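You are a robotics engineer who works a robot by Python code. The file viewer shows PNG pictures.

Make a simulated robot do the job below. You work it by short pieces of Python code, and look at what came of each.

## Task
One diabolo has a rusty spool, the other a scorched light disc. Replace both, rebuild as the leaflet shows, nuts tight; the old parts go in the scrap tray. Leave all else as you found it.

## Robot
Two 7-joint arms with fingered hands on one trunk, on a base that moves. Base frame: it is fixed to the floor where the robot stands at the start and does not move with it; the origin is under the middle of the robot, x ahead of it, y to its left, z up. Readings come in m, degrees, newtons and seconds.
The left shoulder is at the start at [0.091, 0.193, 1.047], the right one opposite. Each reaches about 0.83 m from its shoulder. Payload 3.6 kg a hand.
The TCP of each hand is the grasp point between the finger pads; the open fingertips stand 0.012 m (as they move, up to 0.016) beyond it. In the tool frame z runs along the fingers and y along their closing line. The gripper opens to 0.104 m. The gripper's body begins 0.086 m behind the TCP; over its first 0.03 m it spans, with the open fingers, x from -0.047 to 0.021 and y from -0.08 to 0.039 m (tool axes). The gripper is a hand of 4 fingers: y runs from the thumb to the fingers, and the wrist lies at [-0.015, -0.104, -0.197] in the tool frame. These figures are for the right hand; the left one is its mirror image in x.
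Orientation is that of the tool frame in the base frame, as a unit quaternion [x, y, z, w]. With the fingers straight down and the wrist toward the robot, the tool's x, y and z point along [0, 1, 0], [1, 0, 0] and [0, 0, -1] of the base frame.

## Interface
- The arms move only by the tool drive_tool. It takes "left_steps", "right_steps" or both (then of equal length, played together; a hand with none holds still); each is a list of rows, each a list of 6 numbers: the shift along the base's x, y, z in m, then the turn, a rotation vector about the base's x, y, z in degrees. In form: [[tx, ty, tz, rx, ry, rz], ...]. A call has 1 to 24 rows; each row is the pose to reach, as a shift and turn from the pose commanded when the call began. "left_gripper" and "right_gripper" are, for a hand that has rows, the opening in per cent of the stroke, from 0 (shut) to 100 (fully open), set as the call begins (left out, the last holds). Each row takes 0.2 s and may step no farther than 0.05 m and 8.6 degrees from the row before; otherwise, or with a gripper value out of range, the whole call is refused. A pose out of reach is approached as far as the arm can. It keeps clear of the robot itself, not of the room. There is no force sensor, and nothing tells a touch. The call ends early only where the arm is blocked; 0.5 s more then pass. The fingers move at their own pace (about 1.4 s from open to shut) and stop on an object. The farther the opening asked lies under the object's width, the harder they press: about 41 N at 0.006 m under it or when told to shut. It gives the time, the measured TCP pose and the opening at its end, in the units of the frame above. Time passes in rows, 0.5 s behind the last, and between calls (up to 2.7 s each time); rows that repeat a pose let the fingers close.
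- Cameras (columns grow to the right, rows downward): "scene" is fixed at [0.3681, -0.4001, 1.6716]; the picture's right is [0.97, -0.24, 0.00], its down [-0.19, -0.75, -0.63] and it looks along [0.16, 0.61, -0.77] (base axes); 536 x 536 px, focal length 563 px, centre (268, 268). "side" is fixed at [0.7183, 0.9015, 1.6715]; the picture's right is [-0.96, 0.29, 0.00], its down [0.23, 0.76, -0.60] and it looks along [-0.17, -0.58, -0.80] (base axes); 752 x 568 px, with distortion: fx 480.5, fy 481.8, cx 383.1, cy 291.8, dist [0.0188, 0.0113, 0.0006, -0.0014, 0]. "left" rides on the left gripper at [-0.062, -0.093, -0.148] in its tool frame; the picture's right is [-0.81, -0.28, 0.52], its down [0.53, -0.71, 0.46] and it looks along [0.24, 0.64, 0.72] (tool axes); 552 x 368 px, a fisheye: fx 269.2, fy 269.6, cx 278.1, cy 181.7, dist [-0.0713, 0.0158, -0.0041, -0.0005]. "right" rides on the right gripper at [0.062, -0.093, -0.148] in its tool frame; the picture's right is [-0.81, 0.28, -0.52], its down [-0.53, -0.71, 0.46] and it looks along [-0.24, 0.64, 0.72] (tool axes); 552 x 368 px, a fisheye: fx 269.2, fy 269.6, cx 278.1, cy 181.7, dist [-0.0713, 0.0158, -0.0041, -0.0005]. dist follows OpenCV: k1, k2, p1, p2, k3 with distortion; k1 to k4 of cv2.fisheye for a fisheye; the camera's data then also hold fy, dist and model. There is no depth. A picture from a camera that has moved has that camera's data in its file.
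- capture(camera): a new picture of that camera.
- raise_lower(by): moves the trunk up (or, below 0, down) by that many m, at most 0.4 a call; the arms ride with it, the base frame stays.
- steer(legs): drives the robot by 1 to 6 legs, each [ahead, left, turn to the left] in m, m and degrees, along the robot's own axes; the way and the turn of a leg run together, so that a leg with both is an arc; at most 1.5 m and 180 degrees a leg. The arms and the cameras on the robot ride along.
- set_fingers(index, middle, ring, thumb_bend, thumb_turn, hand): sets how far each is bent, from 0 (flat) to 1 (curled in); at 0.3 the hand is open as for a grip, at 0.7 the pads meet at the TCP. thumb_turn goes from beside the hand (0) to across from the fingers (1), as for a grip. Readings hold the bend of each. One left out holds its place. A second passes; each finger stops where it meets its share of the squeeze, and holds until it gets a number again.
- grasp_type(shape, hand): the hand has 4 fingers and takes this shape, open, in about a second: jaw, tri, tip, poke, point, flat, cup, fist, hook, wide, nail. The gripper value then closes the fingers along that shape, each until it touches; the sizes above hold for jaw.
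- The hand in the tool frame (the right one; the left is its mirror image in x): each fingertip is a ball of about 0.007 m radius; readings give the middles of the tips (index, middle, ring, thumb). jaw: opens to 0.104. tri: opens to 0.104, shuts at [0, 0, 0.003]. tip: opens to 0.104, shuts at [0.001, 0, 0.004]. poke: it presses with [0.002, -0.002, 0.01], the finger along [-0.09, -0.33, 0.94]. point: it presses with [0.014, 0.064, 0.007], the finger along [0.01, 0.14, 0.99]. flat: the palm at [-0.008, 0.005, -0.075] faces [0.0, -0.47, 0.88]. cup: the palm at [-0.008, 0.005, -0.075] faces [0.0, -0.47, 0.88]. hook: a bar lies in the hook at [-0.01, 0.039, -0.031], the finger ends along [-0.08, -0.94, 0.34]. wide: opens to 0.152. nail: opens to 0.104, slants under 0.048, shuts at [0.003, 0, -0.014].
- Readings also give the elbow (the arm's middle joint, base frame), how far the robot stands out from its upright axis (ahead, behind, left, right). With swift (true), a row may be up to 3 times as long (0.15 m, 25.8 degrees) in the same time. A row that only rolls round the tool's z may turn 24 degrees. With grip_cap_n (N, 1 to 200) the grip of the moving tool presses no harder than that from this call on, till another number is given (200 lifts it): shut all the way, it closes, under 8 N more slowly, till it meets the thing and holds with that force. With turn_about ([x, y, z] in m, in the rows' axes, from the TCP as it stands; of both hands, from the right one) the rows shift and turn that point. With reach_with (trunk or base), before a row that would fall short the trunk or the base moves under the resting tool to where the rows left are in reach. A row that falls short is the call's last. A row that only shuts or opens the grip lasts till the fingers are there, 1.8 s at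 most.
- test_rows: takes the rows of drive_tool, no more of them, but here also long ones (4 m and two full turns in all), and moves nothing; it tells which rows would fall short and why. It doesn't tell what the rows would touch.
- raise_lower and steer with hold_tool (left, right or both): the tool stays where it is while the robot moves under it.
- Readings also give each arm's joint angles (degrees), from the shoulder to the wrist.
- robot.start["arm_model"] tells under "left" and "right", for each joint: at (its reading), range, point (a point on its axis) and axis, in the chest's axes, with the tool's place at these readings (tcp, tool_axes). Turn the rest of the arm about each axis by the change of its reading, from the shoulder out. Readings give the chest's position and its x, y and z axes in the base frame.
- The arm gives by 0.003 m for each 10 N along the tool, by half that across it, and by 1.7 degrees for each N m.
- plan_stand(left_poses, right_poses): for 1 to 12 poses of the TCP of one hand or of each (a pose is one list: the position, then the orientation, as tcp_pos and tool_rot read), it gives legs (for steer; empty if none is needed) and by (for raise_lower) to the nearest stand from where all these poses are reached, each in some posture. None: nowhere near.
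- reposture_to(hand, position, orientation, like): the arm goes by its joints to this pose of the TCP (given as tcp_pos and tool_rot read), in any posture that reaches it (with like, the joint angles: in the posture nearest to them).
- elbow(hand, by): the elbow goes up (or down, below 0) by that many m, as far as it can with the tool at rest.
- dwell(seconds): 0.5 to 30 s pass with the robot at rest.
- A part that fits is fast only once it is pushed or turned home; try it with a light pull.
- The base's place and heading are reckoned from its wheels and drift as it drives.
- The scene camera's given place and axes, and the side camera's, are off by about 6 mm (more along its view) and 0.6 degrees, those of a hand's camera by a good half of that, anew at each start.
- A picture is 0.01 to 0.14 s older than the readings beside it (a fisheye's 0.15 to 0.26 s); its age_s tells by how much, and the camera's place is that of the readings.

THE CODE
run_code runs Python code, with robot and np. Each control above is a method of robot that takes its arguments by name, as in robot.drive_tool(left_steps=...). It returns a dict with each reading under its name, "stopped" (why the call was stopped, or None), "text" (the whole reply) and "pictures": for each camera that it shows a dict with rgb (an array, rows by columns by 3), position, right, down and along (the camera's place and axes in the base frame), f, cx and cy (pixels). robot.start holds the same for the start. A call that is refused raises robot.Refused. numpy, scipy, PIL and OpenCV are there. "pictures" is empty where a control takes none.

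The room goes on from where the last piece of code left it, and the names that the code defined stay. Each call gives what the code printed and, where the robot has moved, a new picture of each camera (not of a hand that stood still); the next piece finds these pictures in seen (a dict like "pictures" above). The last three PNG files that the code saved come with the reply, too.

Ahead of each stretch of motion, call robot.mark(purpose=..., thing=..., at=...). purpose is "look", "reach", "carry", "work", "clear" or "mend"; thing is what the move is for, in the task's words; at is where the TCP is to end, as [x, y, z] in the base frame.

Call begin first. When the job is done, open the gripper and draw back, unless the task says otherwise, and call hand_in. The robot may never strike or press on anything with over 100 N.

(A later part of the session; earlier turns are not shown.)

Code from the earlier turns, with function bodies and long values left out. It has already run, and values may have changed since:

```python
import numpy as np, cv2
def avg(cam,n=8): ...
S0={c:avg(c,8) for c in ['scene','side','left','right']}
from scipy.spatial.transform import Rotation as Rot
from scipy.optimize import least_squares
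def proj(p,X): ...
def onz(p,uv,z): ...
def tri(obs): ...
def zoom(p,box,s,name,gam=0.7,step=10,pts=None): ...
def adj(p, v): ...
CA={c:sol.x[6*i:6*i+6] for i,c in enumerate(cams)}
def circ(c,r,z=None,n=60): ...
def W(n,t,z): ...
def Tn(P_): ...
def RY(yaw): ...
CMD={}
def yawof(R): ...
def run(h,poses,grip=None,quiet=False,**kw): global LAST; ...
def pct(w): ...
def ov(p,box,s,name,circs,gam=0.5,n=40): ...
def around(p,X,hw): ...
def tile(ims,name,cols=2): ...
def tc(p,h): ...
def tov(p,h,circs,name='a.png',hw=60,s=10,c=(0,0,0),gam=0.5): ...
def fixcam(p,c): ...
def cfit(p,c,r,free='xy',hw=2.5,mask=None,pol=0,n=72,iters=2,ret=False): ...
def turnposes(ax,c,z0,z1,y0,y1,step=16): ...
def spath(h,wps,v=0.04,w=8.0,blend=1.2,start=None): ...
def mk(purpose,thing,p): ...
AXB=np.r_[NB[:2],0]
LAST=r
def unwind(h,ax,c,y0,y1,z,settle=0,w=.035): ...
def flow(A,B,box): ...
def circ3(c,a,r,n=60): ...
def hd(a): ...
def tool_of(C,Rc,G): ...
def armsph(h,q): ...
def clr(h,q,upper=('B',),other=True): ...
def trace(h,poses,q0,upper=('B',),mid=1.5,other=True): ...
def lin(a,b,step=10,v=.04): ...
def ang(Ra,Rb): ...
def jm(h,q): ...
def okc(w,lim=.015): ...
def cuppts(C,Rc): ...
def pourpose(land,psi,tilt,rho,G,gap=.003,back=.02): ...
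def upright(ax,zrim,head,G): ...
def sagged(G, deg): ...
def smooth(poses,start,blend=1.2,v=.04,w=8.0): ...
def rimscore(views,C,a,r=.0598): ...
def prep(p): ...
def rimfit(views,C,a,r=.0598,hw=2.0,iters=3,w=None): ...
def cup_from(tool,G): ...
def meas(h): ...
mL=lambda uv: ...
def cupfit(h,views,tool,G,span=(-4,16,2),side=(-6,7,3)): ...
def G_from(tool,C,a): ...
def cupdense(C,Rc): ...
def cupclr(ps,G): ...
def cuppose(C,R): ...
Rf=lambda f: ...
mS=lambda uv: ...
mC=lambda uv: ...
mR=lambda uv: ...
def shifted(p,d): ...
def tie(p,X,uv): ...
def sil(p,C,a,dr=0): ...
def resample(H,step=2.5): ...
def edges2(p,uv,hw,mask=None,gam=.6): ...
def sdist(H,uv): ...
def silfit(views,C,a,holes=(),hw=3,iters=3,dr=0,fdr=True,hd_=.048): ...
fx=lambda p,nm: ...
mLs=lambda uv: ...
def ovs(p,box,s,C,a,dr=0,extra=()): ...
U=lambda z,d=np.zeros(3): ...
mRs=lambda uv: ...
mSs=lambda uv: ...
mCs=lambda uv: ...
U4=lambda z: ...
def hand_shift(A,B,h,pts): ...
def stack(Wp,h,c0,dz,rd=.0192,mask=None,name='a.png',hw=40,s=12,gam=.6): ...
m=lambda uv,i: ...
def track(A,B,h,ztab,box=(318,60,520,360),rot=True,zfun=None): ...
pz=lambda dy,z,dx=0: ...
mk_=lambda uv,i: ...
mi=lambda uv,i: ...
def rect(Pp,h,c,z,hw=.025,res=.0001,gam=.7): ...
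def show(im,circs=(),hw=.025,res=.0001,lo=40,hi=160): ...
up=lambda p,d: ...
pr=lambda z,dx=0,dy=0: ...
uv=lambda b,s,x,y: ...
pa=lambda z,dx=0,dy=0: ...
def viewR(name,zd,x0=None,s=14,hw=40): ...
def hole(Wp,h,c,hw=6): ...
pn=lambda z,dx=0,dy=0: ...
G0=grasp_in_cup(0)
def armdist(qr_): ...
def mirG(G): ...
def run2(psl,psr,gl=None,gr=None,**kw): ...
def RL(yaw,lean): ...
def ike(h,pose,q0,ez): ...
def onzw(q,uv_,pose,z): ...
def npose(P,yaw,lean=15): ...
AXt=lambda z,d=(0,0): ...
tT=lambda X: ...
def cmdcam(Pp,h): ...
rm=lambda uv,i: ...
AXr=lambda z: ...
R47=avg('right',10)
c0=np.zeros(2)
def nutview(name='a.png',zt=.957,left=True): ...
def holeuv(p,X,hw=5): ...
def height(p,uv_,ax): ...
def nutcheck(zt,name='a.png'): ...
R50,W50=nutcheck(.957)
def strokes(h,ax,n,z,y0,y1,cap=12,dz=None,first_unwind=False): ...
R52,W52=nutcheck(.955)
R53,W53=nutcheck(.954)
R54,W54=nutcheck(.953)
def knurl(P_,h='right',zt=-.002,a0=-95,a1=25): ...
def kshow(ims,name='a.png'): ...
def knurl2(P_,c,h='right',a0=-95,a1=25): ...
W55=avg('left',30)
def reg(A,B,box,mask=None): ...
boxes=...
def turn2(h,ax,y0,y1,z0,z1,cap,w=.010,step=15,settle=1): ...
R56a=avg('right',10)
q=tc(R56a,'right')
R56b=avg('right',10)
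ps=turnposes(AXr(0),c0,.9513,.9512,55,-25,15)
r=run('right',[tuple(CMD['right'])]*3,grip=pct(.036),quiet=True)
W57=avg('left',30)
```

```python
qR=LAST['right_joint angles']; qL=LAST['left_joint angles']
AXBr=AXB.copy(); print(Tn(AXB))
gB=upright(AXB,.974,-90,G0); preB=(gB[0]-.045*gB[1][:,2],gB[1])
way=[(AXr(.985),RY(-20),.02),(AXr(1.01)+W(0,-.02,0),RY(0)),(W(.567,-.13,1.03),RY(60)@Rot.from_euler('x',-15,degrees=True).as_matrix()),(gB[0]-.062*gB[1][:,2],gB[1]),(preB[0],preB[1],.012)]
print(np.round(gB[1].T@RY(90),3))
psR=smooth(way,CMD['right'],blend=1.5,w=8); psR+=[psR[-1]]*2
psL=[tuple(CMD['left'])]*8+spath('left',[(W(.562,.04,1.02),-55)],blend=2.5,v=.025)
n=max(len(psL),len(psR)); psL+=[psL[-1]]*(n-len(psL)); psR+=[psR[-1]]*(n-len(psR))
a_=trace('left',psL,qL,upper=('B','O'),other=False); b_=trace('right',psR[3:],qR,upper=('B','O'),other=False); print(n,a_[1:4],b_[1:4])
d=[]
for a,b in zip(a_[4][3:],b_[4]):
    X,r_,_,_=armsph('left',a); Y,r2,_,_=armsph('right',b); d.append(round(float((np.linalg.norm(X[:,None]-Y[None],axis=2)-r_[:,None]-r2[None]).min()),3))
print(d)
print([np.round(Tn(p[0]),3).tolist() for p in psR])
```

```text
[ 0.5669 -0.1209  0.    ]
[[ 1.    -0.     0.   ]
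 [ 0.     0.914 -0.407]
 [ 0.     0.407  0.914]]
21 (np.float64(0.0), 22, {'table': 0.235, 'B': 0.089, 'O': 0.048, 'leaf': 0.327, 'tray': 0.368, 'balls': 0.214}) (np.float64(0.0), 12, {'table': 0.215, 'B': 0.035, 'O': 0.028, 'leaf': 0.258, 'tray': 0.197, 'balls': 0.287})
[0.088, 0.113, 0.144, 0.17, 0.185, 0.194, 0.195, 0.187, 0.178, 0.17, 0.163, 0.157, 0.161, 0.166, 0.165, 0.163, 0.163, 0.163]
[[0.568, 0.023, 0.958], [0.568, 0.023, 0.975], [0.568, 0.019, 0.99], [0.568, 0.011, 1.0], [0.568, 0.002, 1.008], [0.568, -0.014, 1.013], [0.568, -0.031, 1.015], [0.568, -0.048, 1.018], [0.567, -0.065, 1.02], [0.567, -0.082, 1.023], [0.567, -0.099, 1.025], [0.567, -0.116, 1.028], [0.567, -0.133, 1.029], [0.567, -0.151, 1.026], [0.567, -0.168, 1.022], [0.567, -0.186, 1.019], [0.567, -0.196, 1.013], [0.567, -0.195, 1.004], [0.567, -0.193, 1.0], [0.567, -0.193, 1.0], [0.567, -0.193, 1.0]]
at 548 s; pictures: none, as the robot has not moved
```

```python
mk('reach','blue cup',gB[0])
r=run2(psL,psR)
R58=avg('right',10); W58=avg('left',16); pc=cmdcam(R58,'right'); pl=adj(W58,CA['left'])
xm,e,n_=cfit(pc,np.r_[AXB[:2],.974],.0595,'xyz',hw=3,mask=lambda uv,i:uv[0]<250 or uv[1]>296,n=120); print('blue rim (cmd frame)',Tn(xm[:3]),e,n_)
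xm2,e,n_=cfit(pl,np.r_[AXB[:2],.974],.0595,'xy',hw=3,n=120); print('blue rim (left)',Tn(xm2[:3]),e,n_)
ov(pc,around(pc,np.r_[AXB[:2],.97],100),5,'a.png',[circ(xm[:3],.0595,n=120)],gam=.5);
Sc=avg('scene',24); Sd=avg('side',24)
print({k:(v['rgb'].shape) for k,v in S0.items()})
```

```text
t=551.8 stopped=None
 left: T=[0.5645 0.0405 1.0214] yaw=-55.3 err(mm,T)=[2.5 0.5 1.4] roterr=[ 0.12 -0.1  -0.27] w=0.0379 q=[143.4, 46.6, -79.2, 120.5, 99.2, -69.7, 23.9] elbow=[0.4342 0.4003 1.1377]
   tips=[[-0.0077, 0.0276, 0.004], [0.0073, 0.0276, 0.0036], [0.025, -0.0069, -0.0548], [-0.0001, -0.0284, 0.0028]] bend=[0.55, 0.55, 0.95, 0.55, 1.0]
 right: T=[ 0.5669 -0.1917  1.0019] yaw=90.0 err(mm,T)=[-0.1  1.5  1.6] roterr=[0.05 0.17 0.13] w=0.0349 q=[121.1, 72.6, -70.7, 102.5, 145.0, -73.5, -60.8] elbow=[ 0.3281 -0.4801  1.0599]
   tips=[[0.0083, 0.025, 0.0035], [-0.0089, 0.0247, 0.0038], [-0.0253, -0.0064, -0.0545], [-0.0003, -0.0256, 0.0024]] bend=[0.56, 0.56, 0.95, 0.57, 1.0]
blue rim (cmd frame) [ 0.5658 -0.1141  0.9681] 0.49 50
blue rim (left) [ 0.564  -0.1206  0.974 ] 0.26 113
{'scene': (536, 536, 3), 'side': (568, 752, 3), 'left': (368, 552, 3), 'right': (368, 552, 3)}
at 552 s; pictures: scene, right, left, side, a.png
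```

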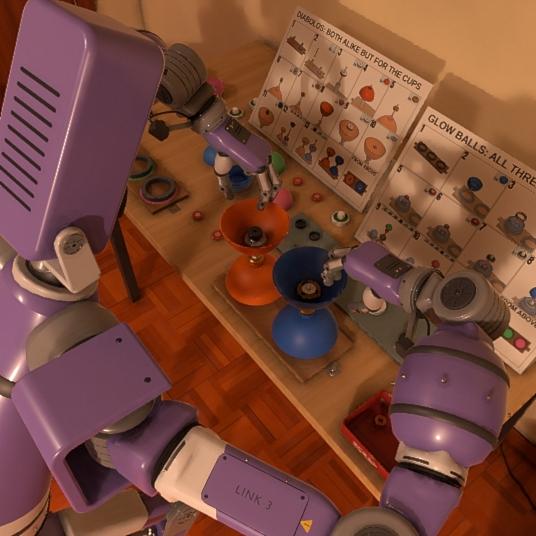

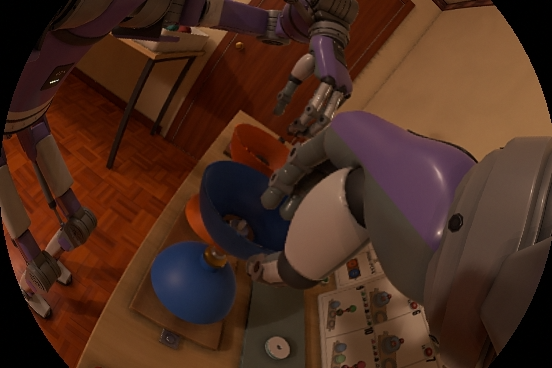

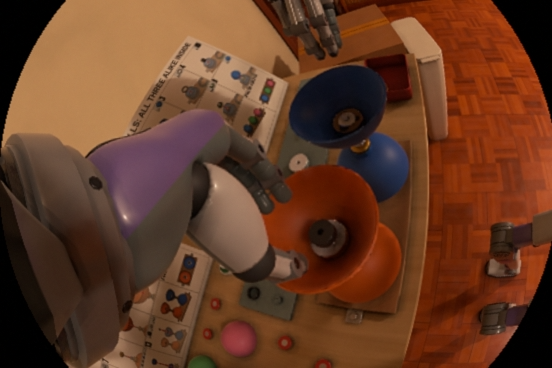

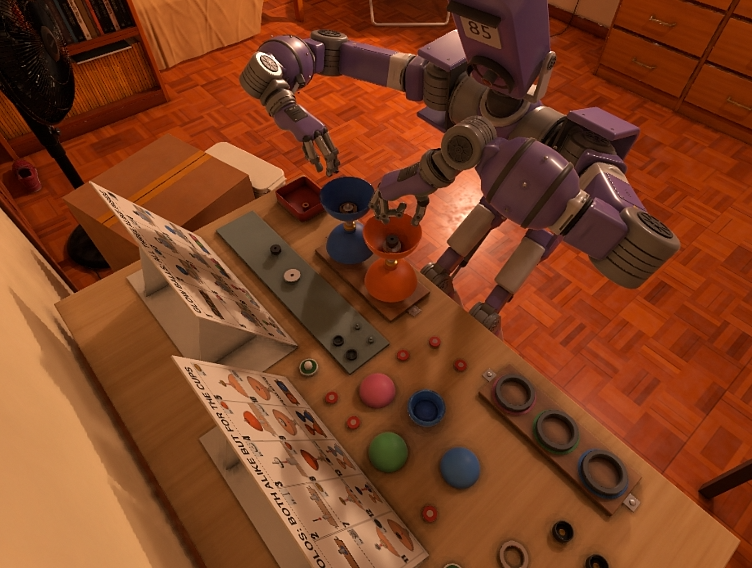

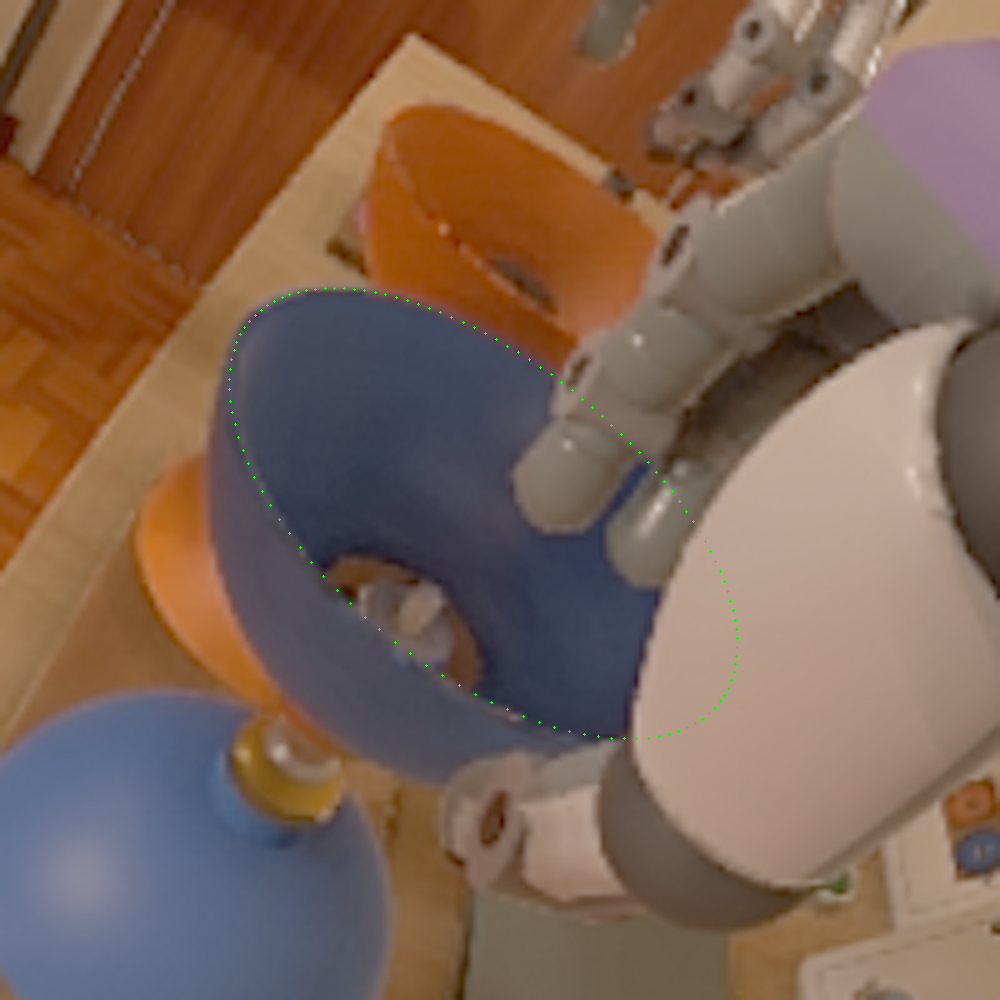

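```python
def f32(P_):
    if 'f32' not in P_: P_=dict(P_); P_['f32']=P_['rgb'].astype(np.float32)
    return P_
A1,A2=f32(S0['scene']),f32(S0['side'])
ims=[zoom(A1,(230,215,282,275),9,None,gam=.55,step=0),zoom(Sc,(230,215,282,275),9,None,gam=.55,step=0),zoom(A2,(366,218,418,278),9,None,gam=.55,step=0),zoom(Sd,(366,218,418,278),9,None,gam=.55,step=0)]
tile(ims,'a.png')
print('scene nut',reg(A1,Sc,(245,226,264,241)),'rim',reg(A1,Sc,(235,243,278,256)),'lower',reg(A1,Sc,(224,270,262,308)))
print('side nut',reg(A2,Sd,(384,234,400,249)),'rim',reg(A2,Sd,(370,250,415,260)),'lower',reg(A2,Sd,(362,270,420,305)))
```

```text
scene nut [-0.03 -0.08] rim [-0.33 -0.03] lower [ 0.36 -1.56]
side nut [0.07 0.18] rim [0.18 0.21] lower [-0.26  0.03]
at 552 s; pictures: a.png
```

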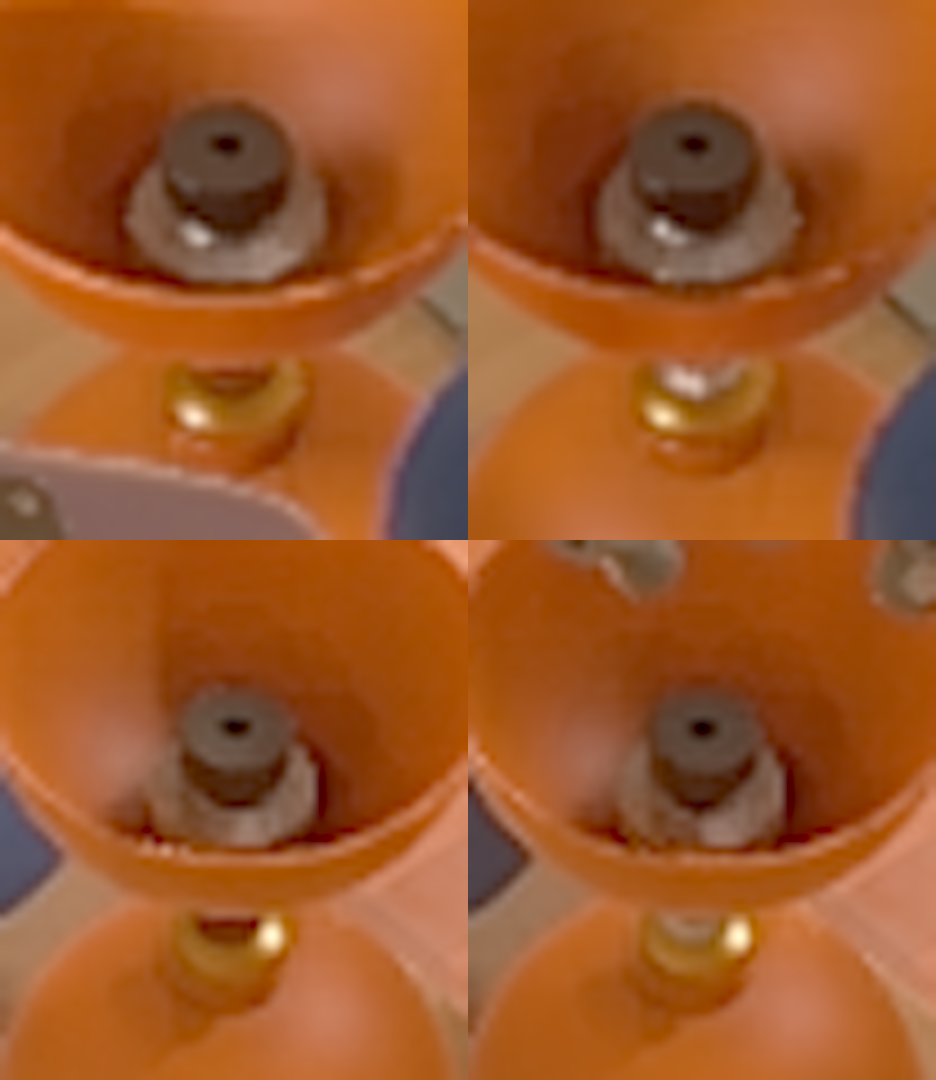

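```python
ps=smooth([(gB[0]-.012*gB[1][:,2],gB[1],.014),(gB[0],gB[1],.008)],CMD['right'],blend=1.2); ps+=[ps[-1]]
r=run('right',ps,grip=pct(.026))
W59=avg('left',10); R59=avg('right',8)
r=run('right',[gB],grip=0,grip_cap_n=30)
W60=avg('left',10); R60=avg('right',8)
print('blue shift',reg(W59,W60,(288,80,330,150)),reg(W59,W60,(350,90,392,150)))
tile([zoom(P_,(270,20,410,170),4,None,gam=.55,step=0) for P_ in (W59,W60)]+[zoom(P_,(170,150,310,300),4,None,gam=.55,step=0) for P_ in (R59,R60)],'a.png')
```

```text
t=553.5 stopped=None
 right: T=[ 0.5679 -0.1742  0.9607] yaw=90.1 err(mm,T)=[1.  0.6 1.5] roterr=[0.03 0.06 0.1 ] w=0.0268 q=[115.8, 72.5, -71.8, 106.2, 142.8, -67.5, -63.6] elbow=[ 0.3307 -0.4828  1.0489]
   tips=[[0.0077, 0.02, 0.0043], [-0.0095, 0.0201, 0.0033], [-0.025, -0.0078, -0.0556], [0.0001, -0.0215, 0.002]] bend=[0.6, 0.6, 0.95, 0.59, 1.0]
t=555.6 stopped=None
 right: T=[ 0.5677 -0.174   0.9611] yaw=90.1 err(mm,T)=[0.8 0.8 1.9] roterr=[0.18 0.23 0.25] w=0.0 q=[115.8, 72.5, -71.8, 106.2, 142.9, -67.5, -63.6] elbow=[ 0.3307 -0.4828  1.0489]
   tips=[[0.0083, 0.0037, 0.0029], [-0.0088, 0.0022, 0.0024], [-0.0253, -0.0079, -0.0611], [-0.0003, -0.0082, 0.0023]] bend=[0.71, 0.71, 0.99, 0.68, 1.0]
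blue shift [-0.87 -1.3 ] [-2.7  -1.76]
at 556 s; pictures: scene, right, side, a.png
```

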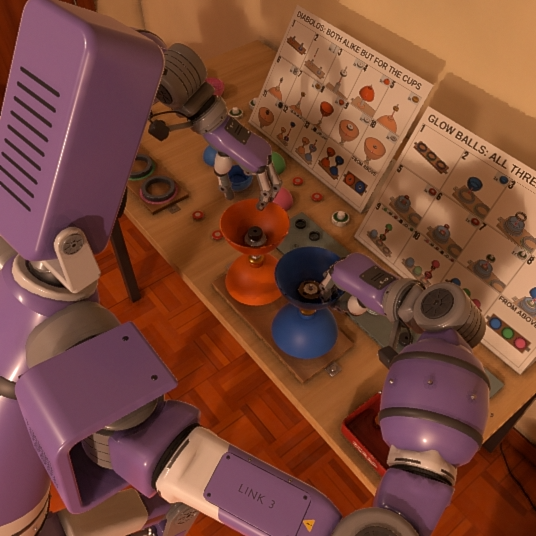

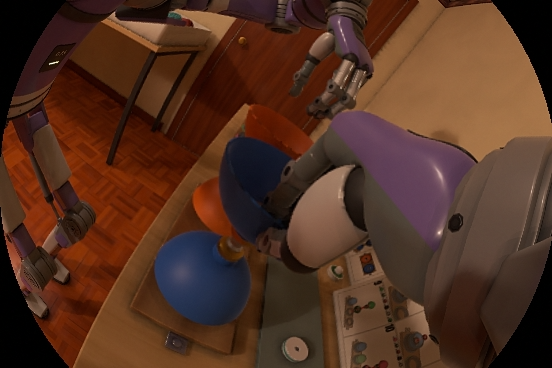

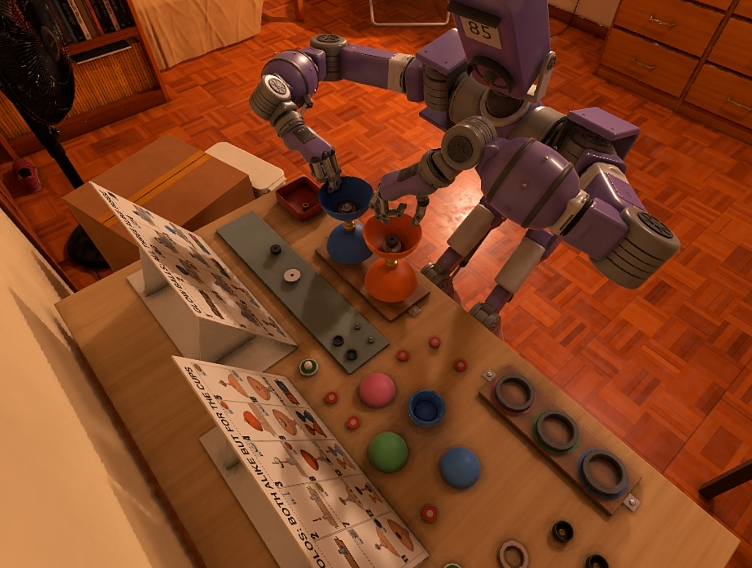

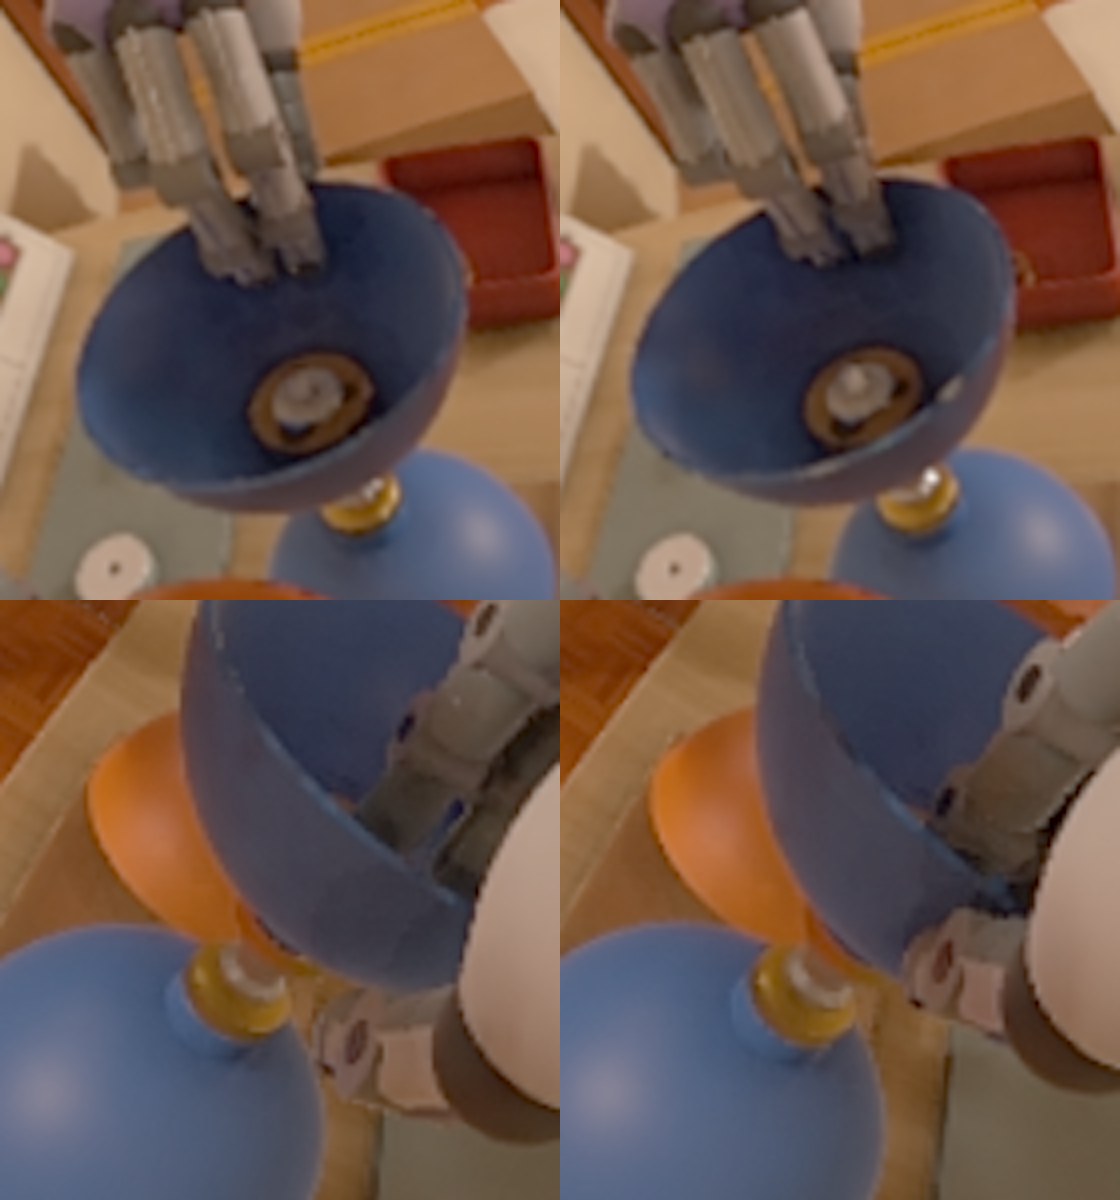

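```python
Sc2=avg('scene',16); Sd2=avg('side',16)
def shift3(pairs,X):
    obs=[];obs0=[]
    for A,B,p,hw in pairs:
        u=proj(p,X)[0]; bx=(int(u[0])-hw,int(u[1])-hw,int(u[0])+hw+1,int(u[1])+hw+1); d=flow(A,B,bx); print(d,end=' '); obs.append((p,u+d))
    Y,res=tri(obs); return Tn(Y-X)*1000,res
pS,pD,pL=fixcam(Sc,'scene'),fixcam(Sd,'side'),adj(W58,CA['left'])
print(shift3([(Sc,Sc2,pS,7),(Sd,Sd2,pD,5),(W58,W60,pL,12)],np.r_[AXB[:2],.937]))
print(shift3([(Sc,Sc2,pS,6),(Sd,Sd2,pD,4),(W58,W60,pL,7)],np.r_[AXB[:2],.883]))
for nm,(a,b,c) in {'before':(Sc,Sd,W58),'now':(Sc2,Sd2,W60)}.items():
    V=[(fixcam(a,'scene'),lambda uv:uv[0]<318),(fixcam(b,'side'),lambda uv:uv[0]>345 or uv[1]>195),(adj(c,CA['left']),lambda uv:uv[1]>88 or uv[0]>355)]
    C,ax_,e,n_=rimfit(V,np.r_[AXB[:2],.974],np.array([0,0,1.]),hw=3); print(nm,Tn(C),Tn(ax_),e,n_)
```

```text
[1.74 0.11] [-1.15 -0.07] [-1.83 -1.29] (array([ 2.1022, -1.8544,  0.3603]), [array([-0. , -0.2]), array([-0.1, -0. ]), array([0.3, 0.1])])
[0.34 0.08] [-0.28 -0.14] [-2.32 -1.85] (array([ 1.143 , -0.7567,  1.5252]), [array([ 0.5, -0.7]), array([-0.4, -0.3]), array([1.2, 0.8])])
before [ 0.5652 -0.1225  0.9734] [ 0.0124 -0.0505  0.9986] 0.31 [53, 70, 81]
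now [ 0.5677 -0.125   0.9733] [ 0.0067 -0.0551  0.9985] 0.3 [55, 84, 77]
at 556 s; pictures: none, as the robot has not moved
```

```python
gB2=(gB[0]+W(-.002,.0019,0),gB[1])
mk('carry','blue cup',gB2[0]+[0,0,.055])
r=run('right',[(gB[0]+W(-.0015,.0014,.0005),gB[1])]+[(gB2[0]+[0,0,z],gB[1]) for z in (.003,.007,.011,.013)],grip_cap_n=30)
Sc3=avg('scene',10); Sd3=avg('side',10); W61=avg('left',10); R61=avg('right',8)
print('lower cup',flow(W58,W61,(375,140,412,200)),flow(Sc,Sc3,(272,322,338,362)))
tile([zoom(P_,(270,20,410,170),4,None,gam=.55,step=0) for P_ in (W60,W61)]+[zoom(P_,(170,150,310,300),4,None,gam=.55,step=0) for P_ in (R60,R61)],'a.png')
```

```text
t=557.1 stopped=None
 right: T=[ 0.5657 -0.1735  0.9727] yaw=90.1 err(mm,T)=[ 0.8 -0.5  0.5] roterr=[ 0.11 -0.07  0.07] w=0.0 q=[116.8, 72.4, -70.8, 106.5, 143.0, -68.2, -61.9] elbow=[ 0.33   -0.4814  1.0511]
   tips=[[0.0051, -0.0085, -0.0023], [-0.0106, -0.0164, -0.008], [-0.0251, -0.0037, -0.0657], [0.0167, 0.0207, -0.0128]] bend=[0.75, 0.78, 1.0, 0.87, 0.94]
lower cup [-3.78  4.7 ] [-8.33 -9.02]
at 558 s; pictures: scene, right, side, a.png
```

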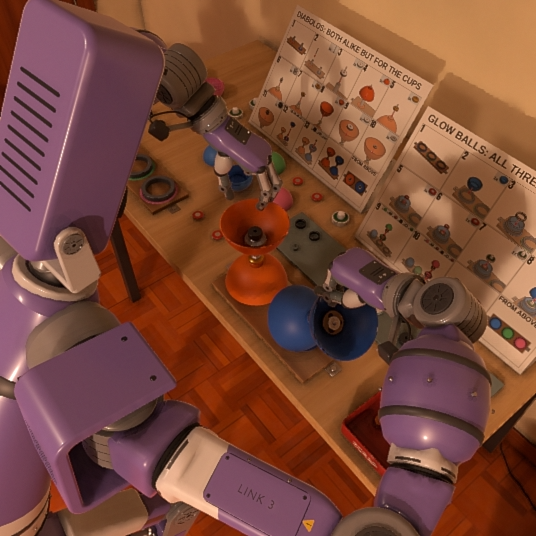

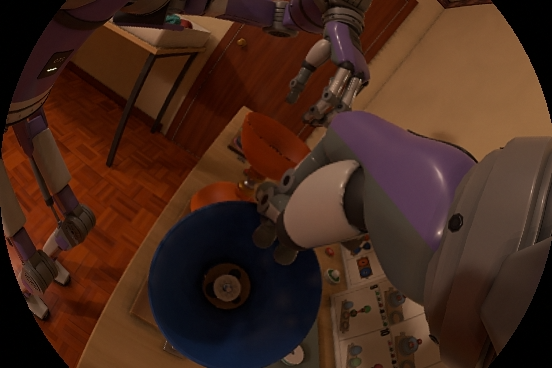

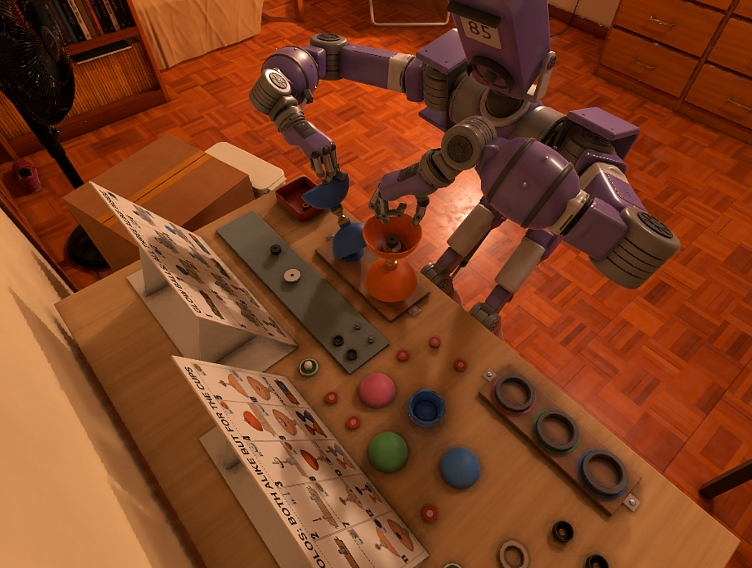

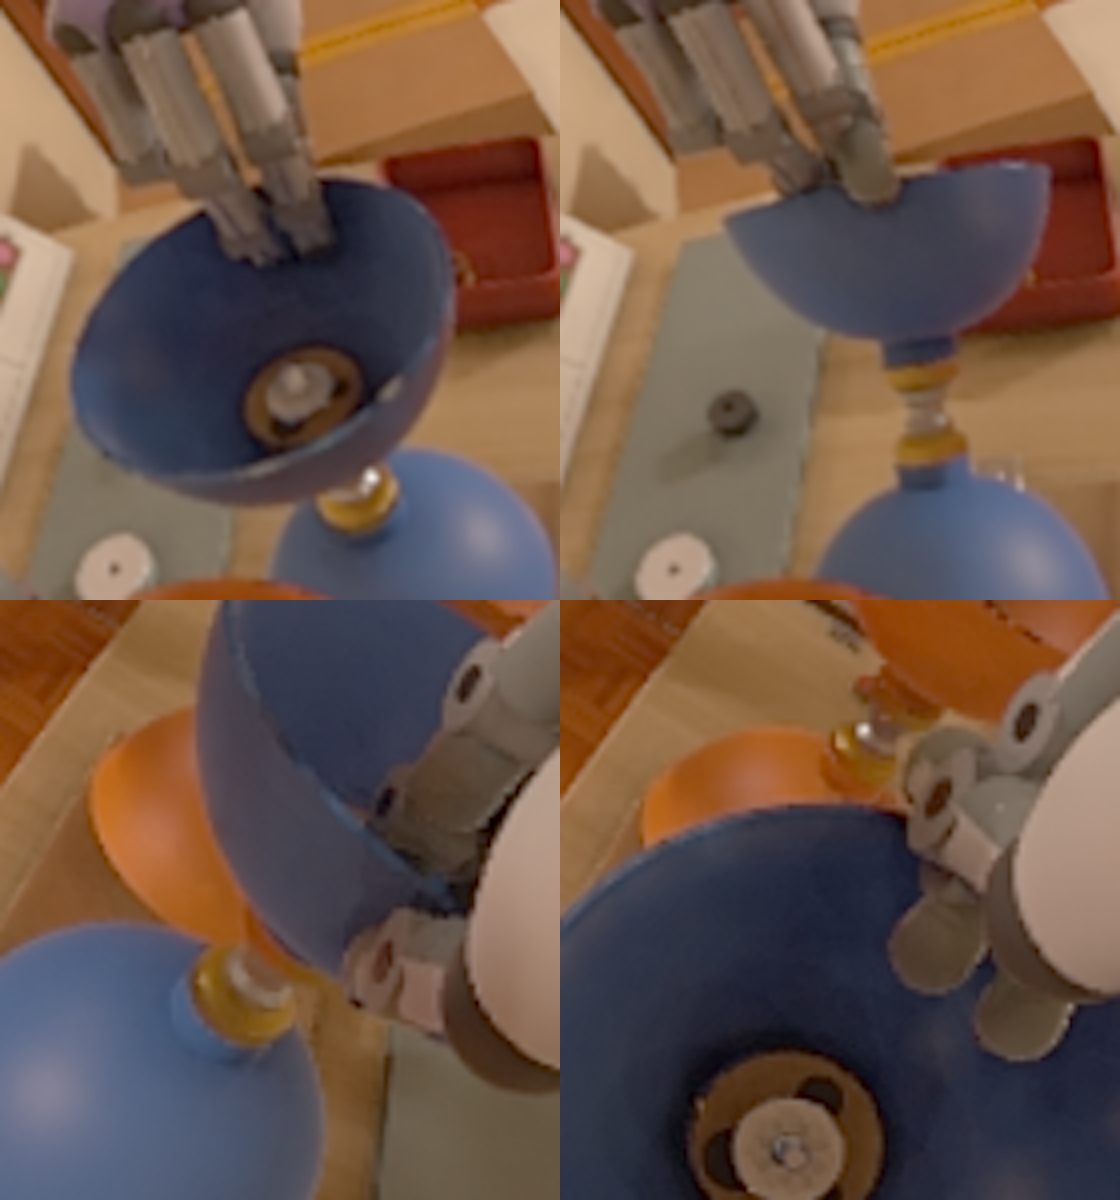

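```python
Sc3=avg('scene',20); Sd3=avg('side',20); W61=avg('left',16); R61=avg('right',12)
zoom(Sc3,(255,265,395,385),8,'a.png',gam=.5,step=10)
zoom(Sd3,(295,150,385,280),8,'b.png',gam=.5,step=10)
zoom(W61,(295,30,425,210),6,'c.png',gam=.5,step=10);
```

```text
at 558 s; pictures: a.png, b.png, c.png
```

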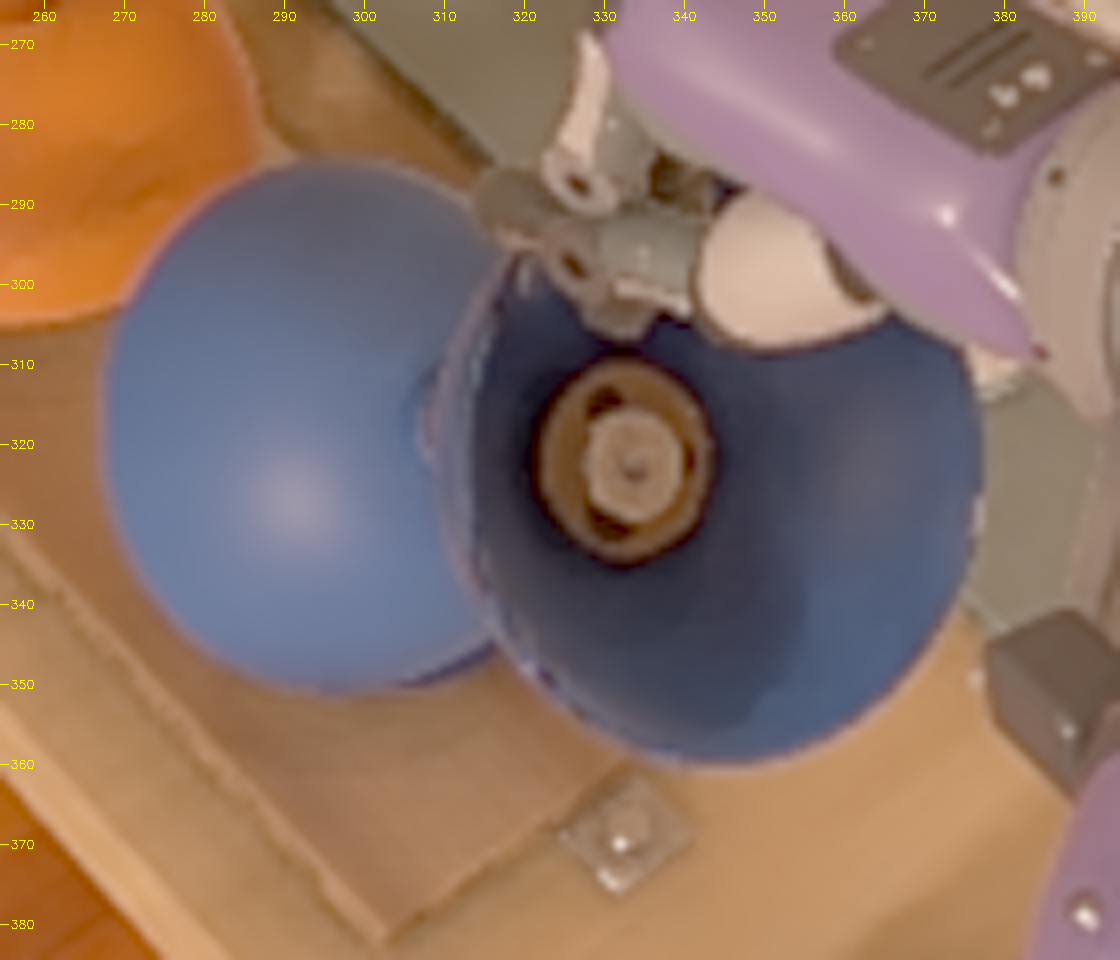

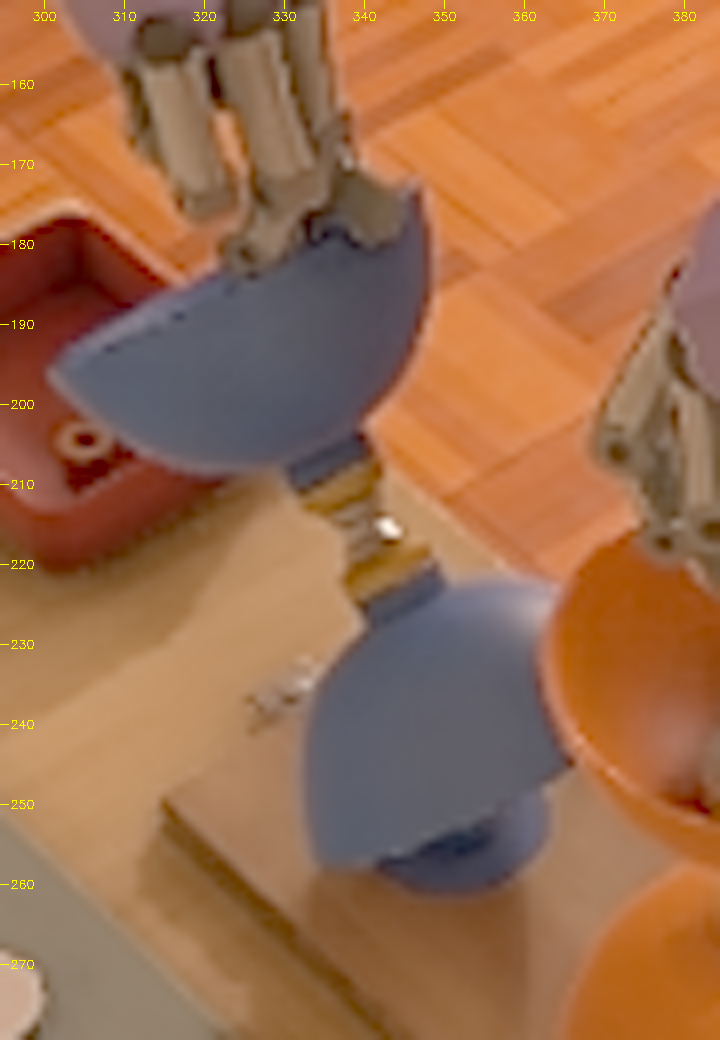

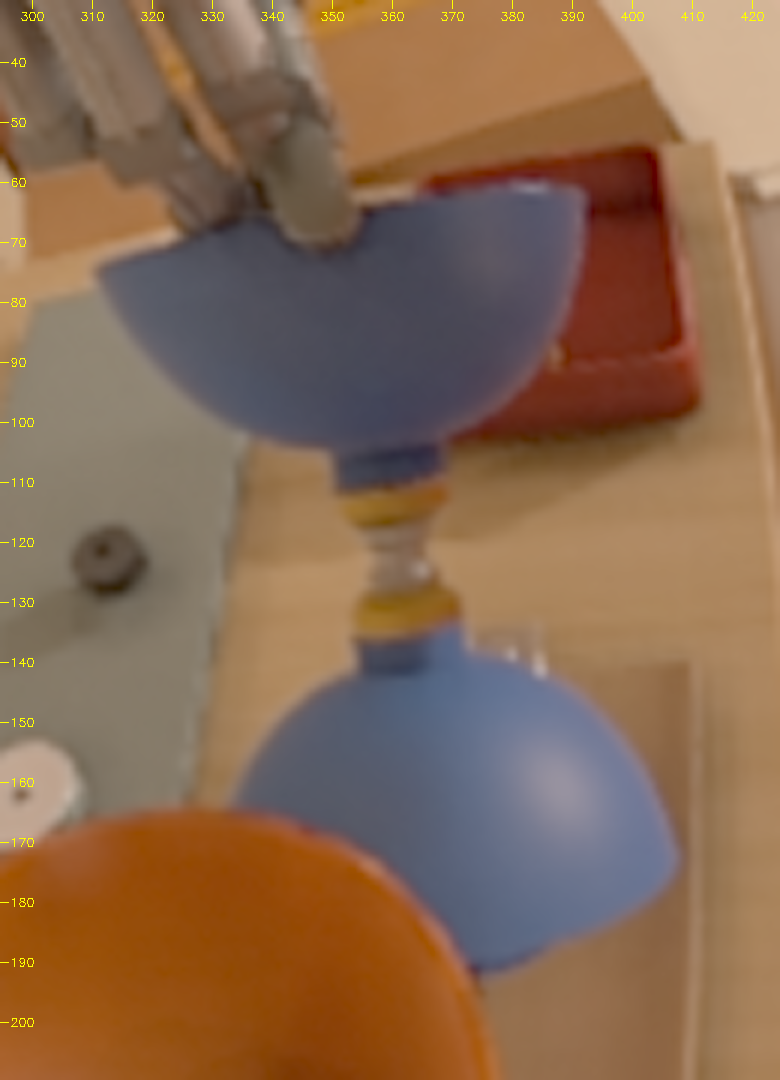

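```python
pS,pD,pL,pR=fixcam(Sc3,'scene'),fixcam(Sd3,'side'),adj(W61,CA['left']),adj(R61,CA['right'])
# tie the left camera to the fixed ones with the rim measured before
pL=shifted(pL,W(.5665,-.1209,0)-W(.564,-.1206,0))
Xs,res=tri([(pD,np.array([340.3,215.6])),(pL,np.array([361.3,122.3]))]); print('spool',Tn(Xs),res)
Xw,res=tri([(pS,np.array([333.6,322.3])),(pR,np.array([227.3,288.3]))]); print('washer',Tn(Xw),res)
a=(Xw-Xs); print(np.linalg.norm(a)); a=a/np.linalg.norm(a); print(Tn(a),np.degrees(np.arccos(a[2])))
C=Xs+.0815*a
V=[(pS,lambda uv:uv[1]>312),(pR,lambda uv:uv[0]<250 or uv[1]>262),(pL,lambda uv:not(315<uv[0]<358))]
Cu,au,e,n_=rimfit(V,C,a,hw=4,iters=4); print('rim',Tn(Cu),Tn(au),np.degrees(np.arccos(au[2])),e,n_)
for s in (0,.02,.0355,.045,.05,.06,.07,.08): print(s,Tn(Xs-s*au))
Cl=Xs-.0785*au; P_=circ3(Cl,au,.06); print('lower rim lowest',Tn(P_[P_[:,2].argmin()]))
pt,Rt=meas('right'); tips=np.array([pt+Rt@np.array(t_) for t_ in LAST['right_fingertips']])
for nm,t_ in zip(('index','middle','ring','thumb'),tips):
    d=t_-Cu; h_=d@au; print(nm,Tn(t_),'above rim',round(h_,4),'radial',round(np.linalg.norm(d-h_*au),4))
ex=[circ3(Cl,au,.06,90),np.array([Xs+s*au for s in np.arange(-.08,.09,.005)]),tips]
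tile([ovs(pS,(255,265,395,385),4,Cu,au,extra=ex),ovs(pD,(270,150,410,280),4,Cu,au,extra=ex),ovs(pL,(290,40,430,200),4,Cu,au,extra=ex),ovs(pR,(140,170,340,368),3,Cu,au,extra=ex)],'a.png')
zoom(f32(S0['scene']),(250,20,370,120),9,'b.png',gam=.9,step=0);
```

```text
spool [ 0.5658 -0.1546  0.8873] [array([-0.2, -0.3]), array([0.1, 0.6])]
washer [ 0.5671 -0.1841  0.9093] [array([-0.2,  0.4]), array([ 0.9, -0.2])]
0.03680553978094116
[ 0.0345 -0.8018  0.5965] 53.376947638803415
rim [ 0.5692 -0.2171  0.9309] [ 0.0478 -0.8399  0.5407] 57.270525664864586 0.39 [52, 47, 32]
0 [ 0.5658 -0.1546  0.8873]
0.02 [ 0.5648 -0.1378  0.8765]
0.0355 [ 0.5641 -0.1248  0.8681]
0.045 [ 0.5636 -0.1168  0.863 ]
0.05 [ 0.5634 -0.1126  0.8603]
0.06 [ 0.5629 -0.1042  0.8549]
0.07 [ 0.5624 -0.0958  0.8494]
0.08 [ 0.562  -0.0874  0.844 ]
lower rim lowest [ 0.5639 -0.121   0.7944]
index [ 0.5607 -0.1822  0.9713] above rim -0.0079 radial 0.0535
middle [ 0.5764 -0.1917  0.9733] above rim 0.0019 radial 0.0499
ring [ 0.5908 -0.2036  1.0312] above rim 0.0439 radial 0.0937
thumb [ 0.549  -0.1598  0.9928] above rim -0.0156 radial 0.0853
at 558 s; pictures: a.png, b.png
```

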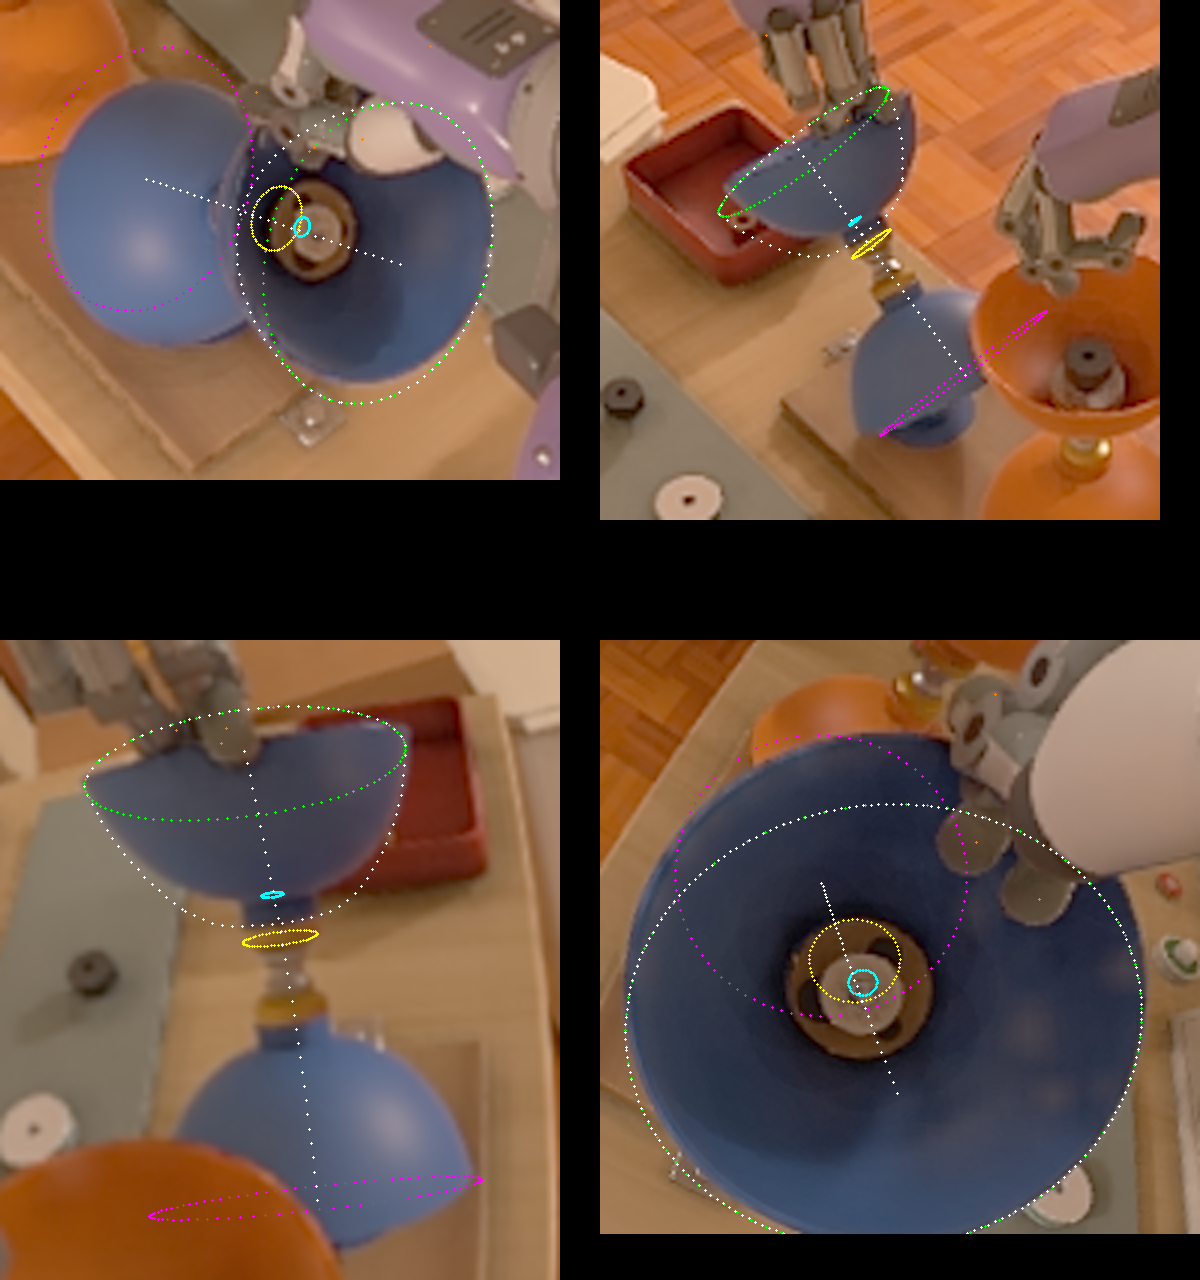

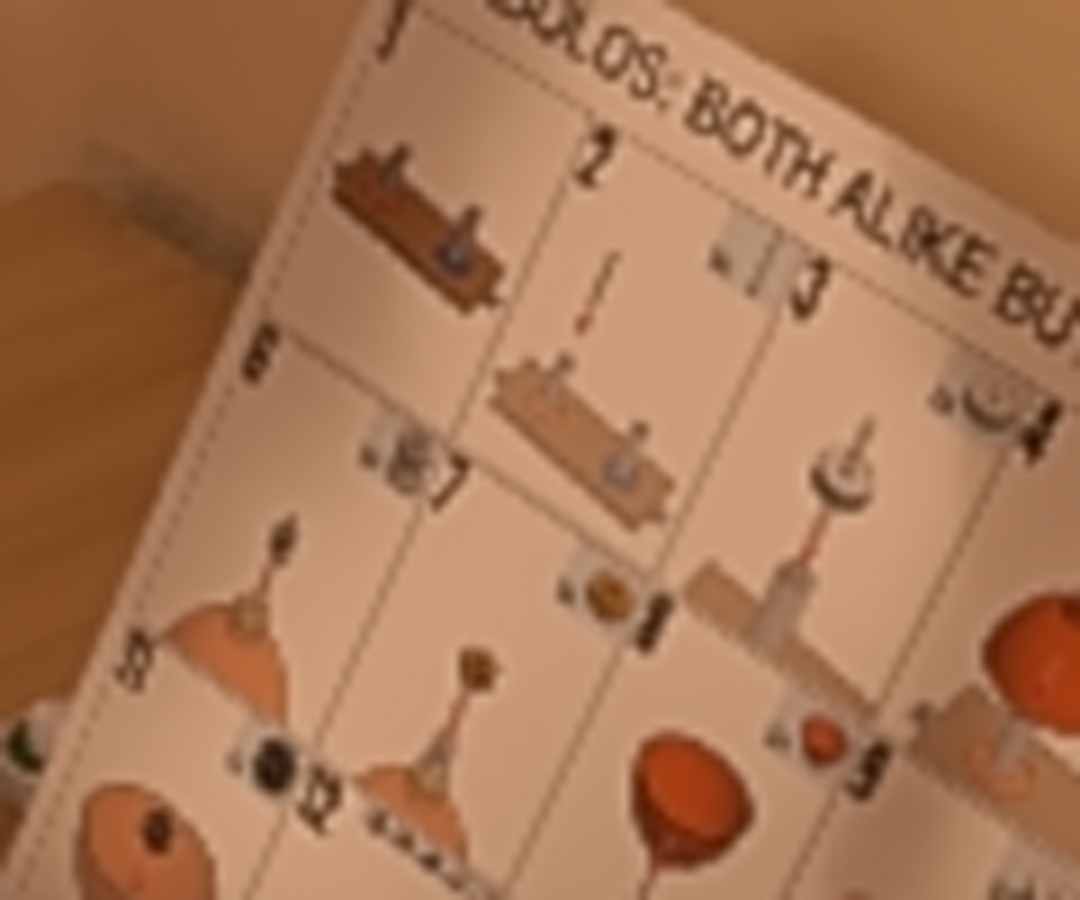

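```python
C,res=tri([(pD,np.array([323.7,184.5])),(pL,np.array([351.2,68.0])),(pS,np.array([345.5,326.5]))]); print(Tn(C),res)
a=C-Xs; print(np.linalg.norm(a)); a/=np.linalg.norm(a); print(Tn(a),np.degrees(np.arccos(a[2])))
V=[(pS,lambda uv:uv[1]>312 and uv[0]>325),(pR,lambda uv:(uv[0]<250 or uv[1]>262) and uv[1]<364),(pL,lambda uv:not(315<uv[0]<358 and uv[1]<80) and not (348<uv[0]<372 and uv[1]>100)),(pD,lambda uv:not(310<uv[0]<345 and uv[1]<188) and not(329<uv[0]<342 and uv[1]>200))]
Cu,au,dr,hd_,e,D=silfit(V,C,a,hw=3,iters=4); print('rim',Tn(Cu),Tn(au),np.degrees(np.arccos(au[2])),dr,e,[len(d[1]) for d in D])
for s in (.0815,.1,.12,.13,.14,.15,.16): print(s,Tn(Cu-s*au))
Cl=Cu-.16*au; P_=circ3(Cl,au,.06); print('lower rim lowest',Tn(P_[P_[:,2].argmin()]))
for nm,t_ in zip(('index','middle','ring','thumb'),tips):
    d=t_-Cu; h_=d@au; print(nm,Tn(t_),'above rim',round(h_,4),'radial',round(np.linalg.norm(d-h_*au),4))
ex=[circ3(Cl,au,.06,90),np.array([Cu-s*au for s in np.arange(0,.16,.005)]),tips]
tile([ovs(pS,(255,265,395,385),4,Cu,au,extra=ex),ovs(pD,(270,150,410,280),4,Cu,au,extra=ex),ovs(pL,(290,40,430,200),4,Cu,au,extra=ex),ovs(pR,(140,170,340,368),3,Cu,au,extra=ex)],'a.png')
zoom(R47,(50,0,230,115),7,'b.png',gam=.7,step=0);
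```

```text
[ 0.5631 -0.2133  0.9397] [array([-0.4, -0.2]), array([1.8, 0.6]), array([ 0.7, -1.2])]
0.07874213815910899
[-0.0342 -0.7452  0.6659] 48.24680098063718
rim [ 0.5636 -0.2112  0.9441] [-0.0015 -0.6598  0.7515] 41.28169725849803 -0.0001 0.19 [23, 142, 45, 28]
0.0815 [ 0.5637 -0.1574  0.8829]
0.1 [ 0.5637 -0.1452  0.869 ]
0.12 [ 0.5638 -0.132   0.8539]
0.13 [ 0.5638 -0.1254  0.8464]
0.14 [ 0.5638 -0.1188  0.8389]
0.15 [ 0.5638 -0.1122  0.8314]
0.16 [ 0.5638 -0.1057  0.8239]
lower rim lowest [ 0.5637 -0.1507  0.7843]
index [ 0.5607 -0.1822  0.9713] above rim 0.0013 radial 0.0399
middle [ 0.5764 -0.1917  0.9733] above rim 0.009 radial 0.0363
ring [ 0.5908 -0.2036  1.0312] above rim 0.0604 radial 0.0688
thumb [ 0.549  -0.1598  0.9928] above rim 0.0027 radial 0.0723
at 558 s; pictures: a.png, b.png
```

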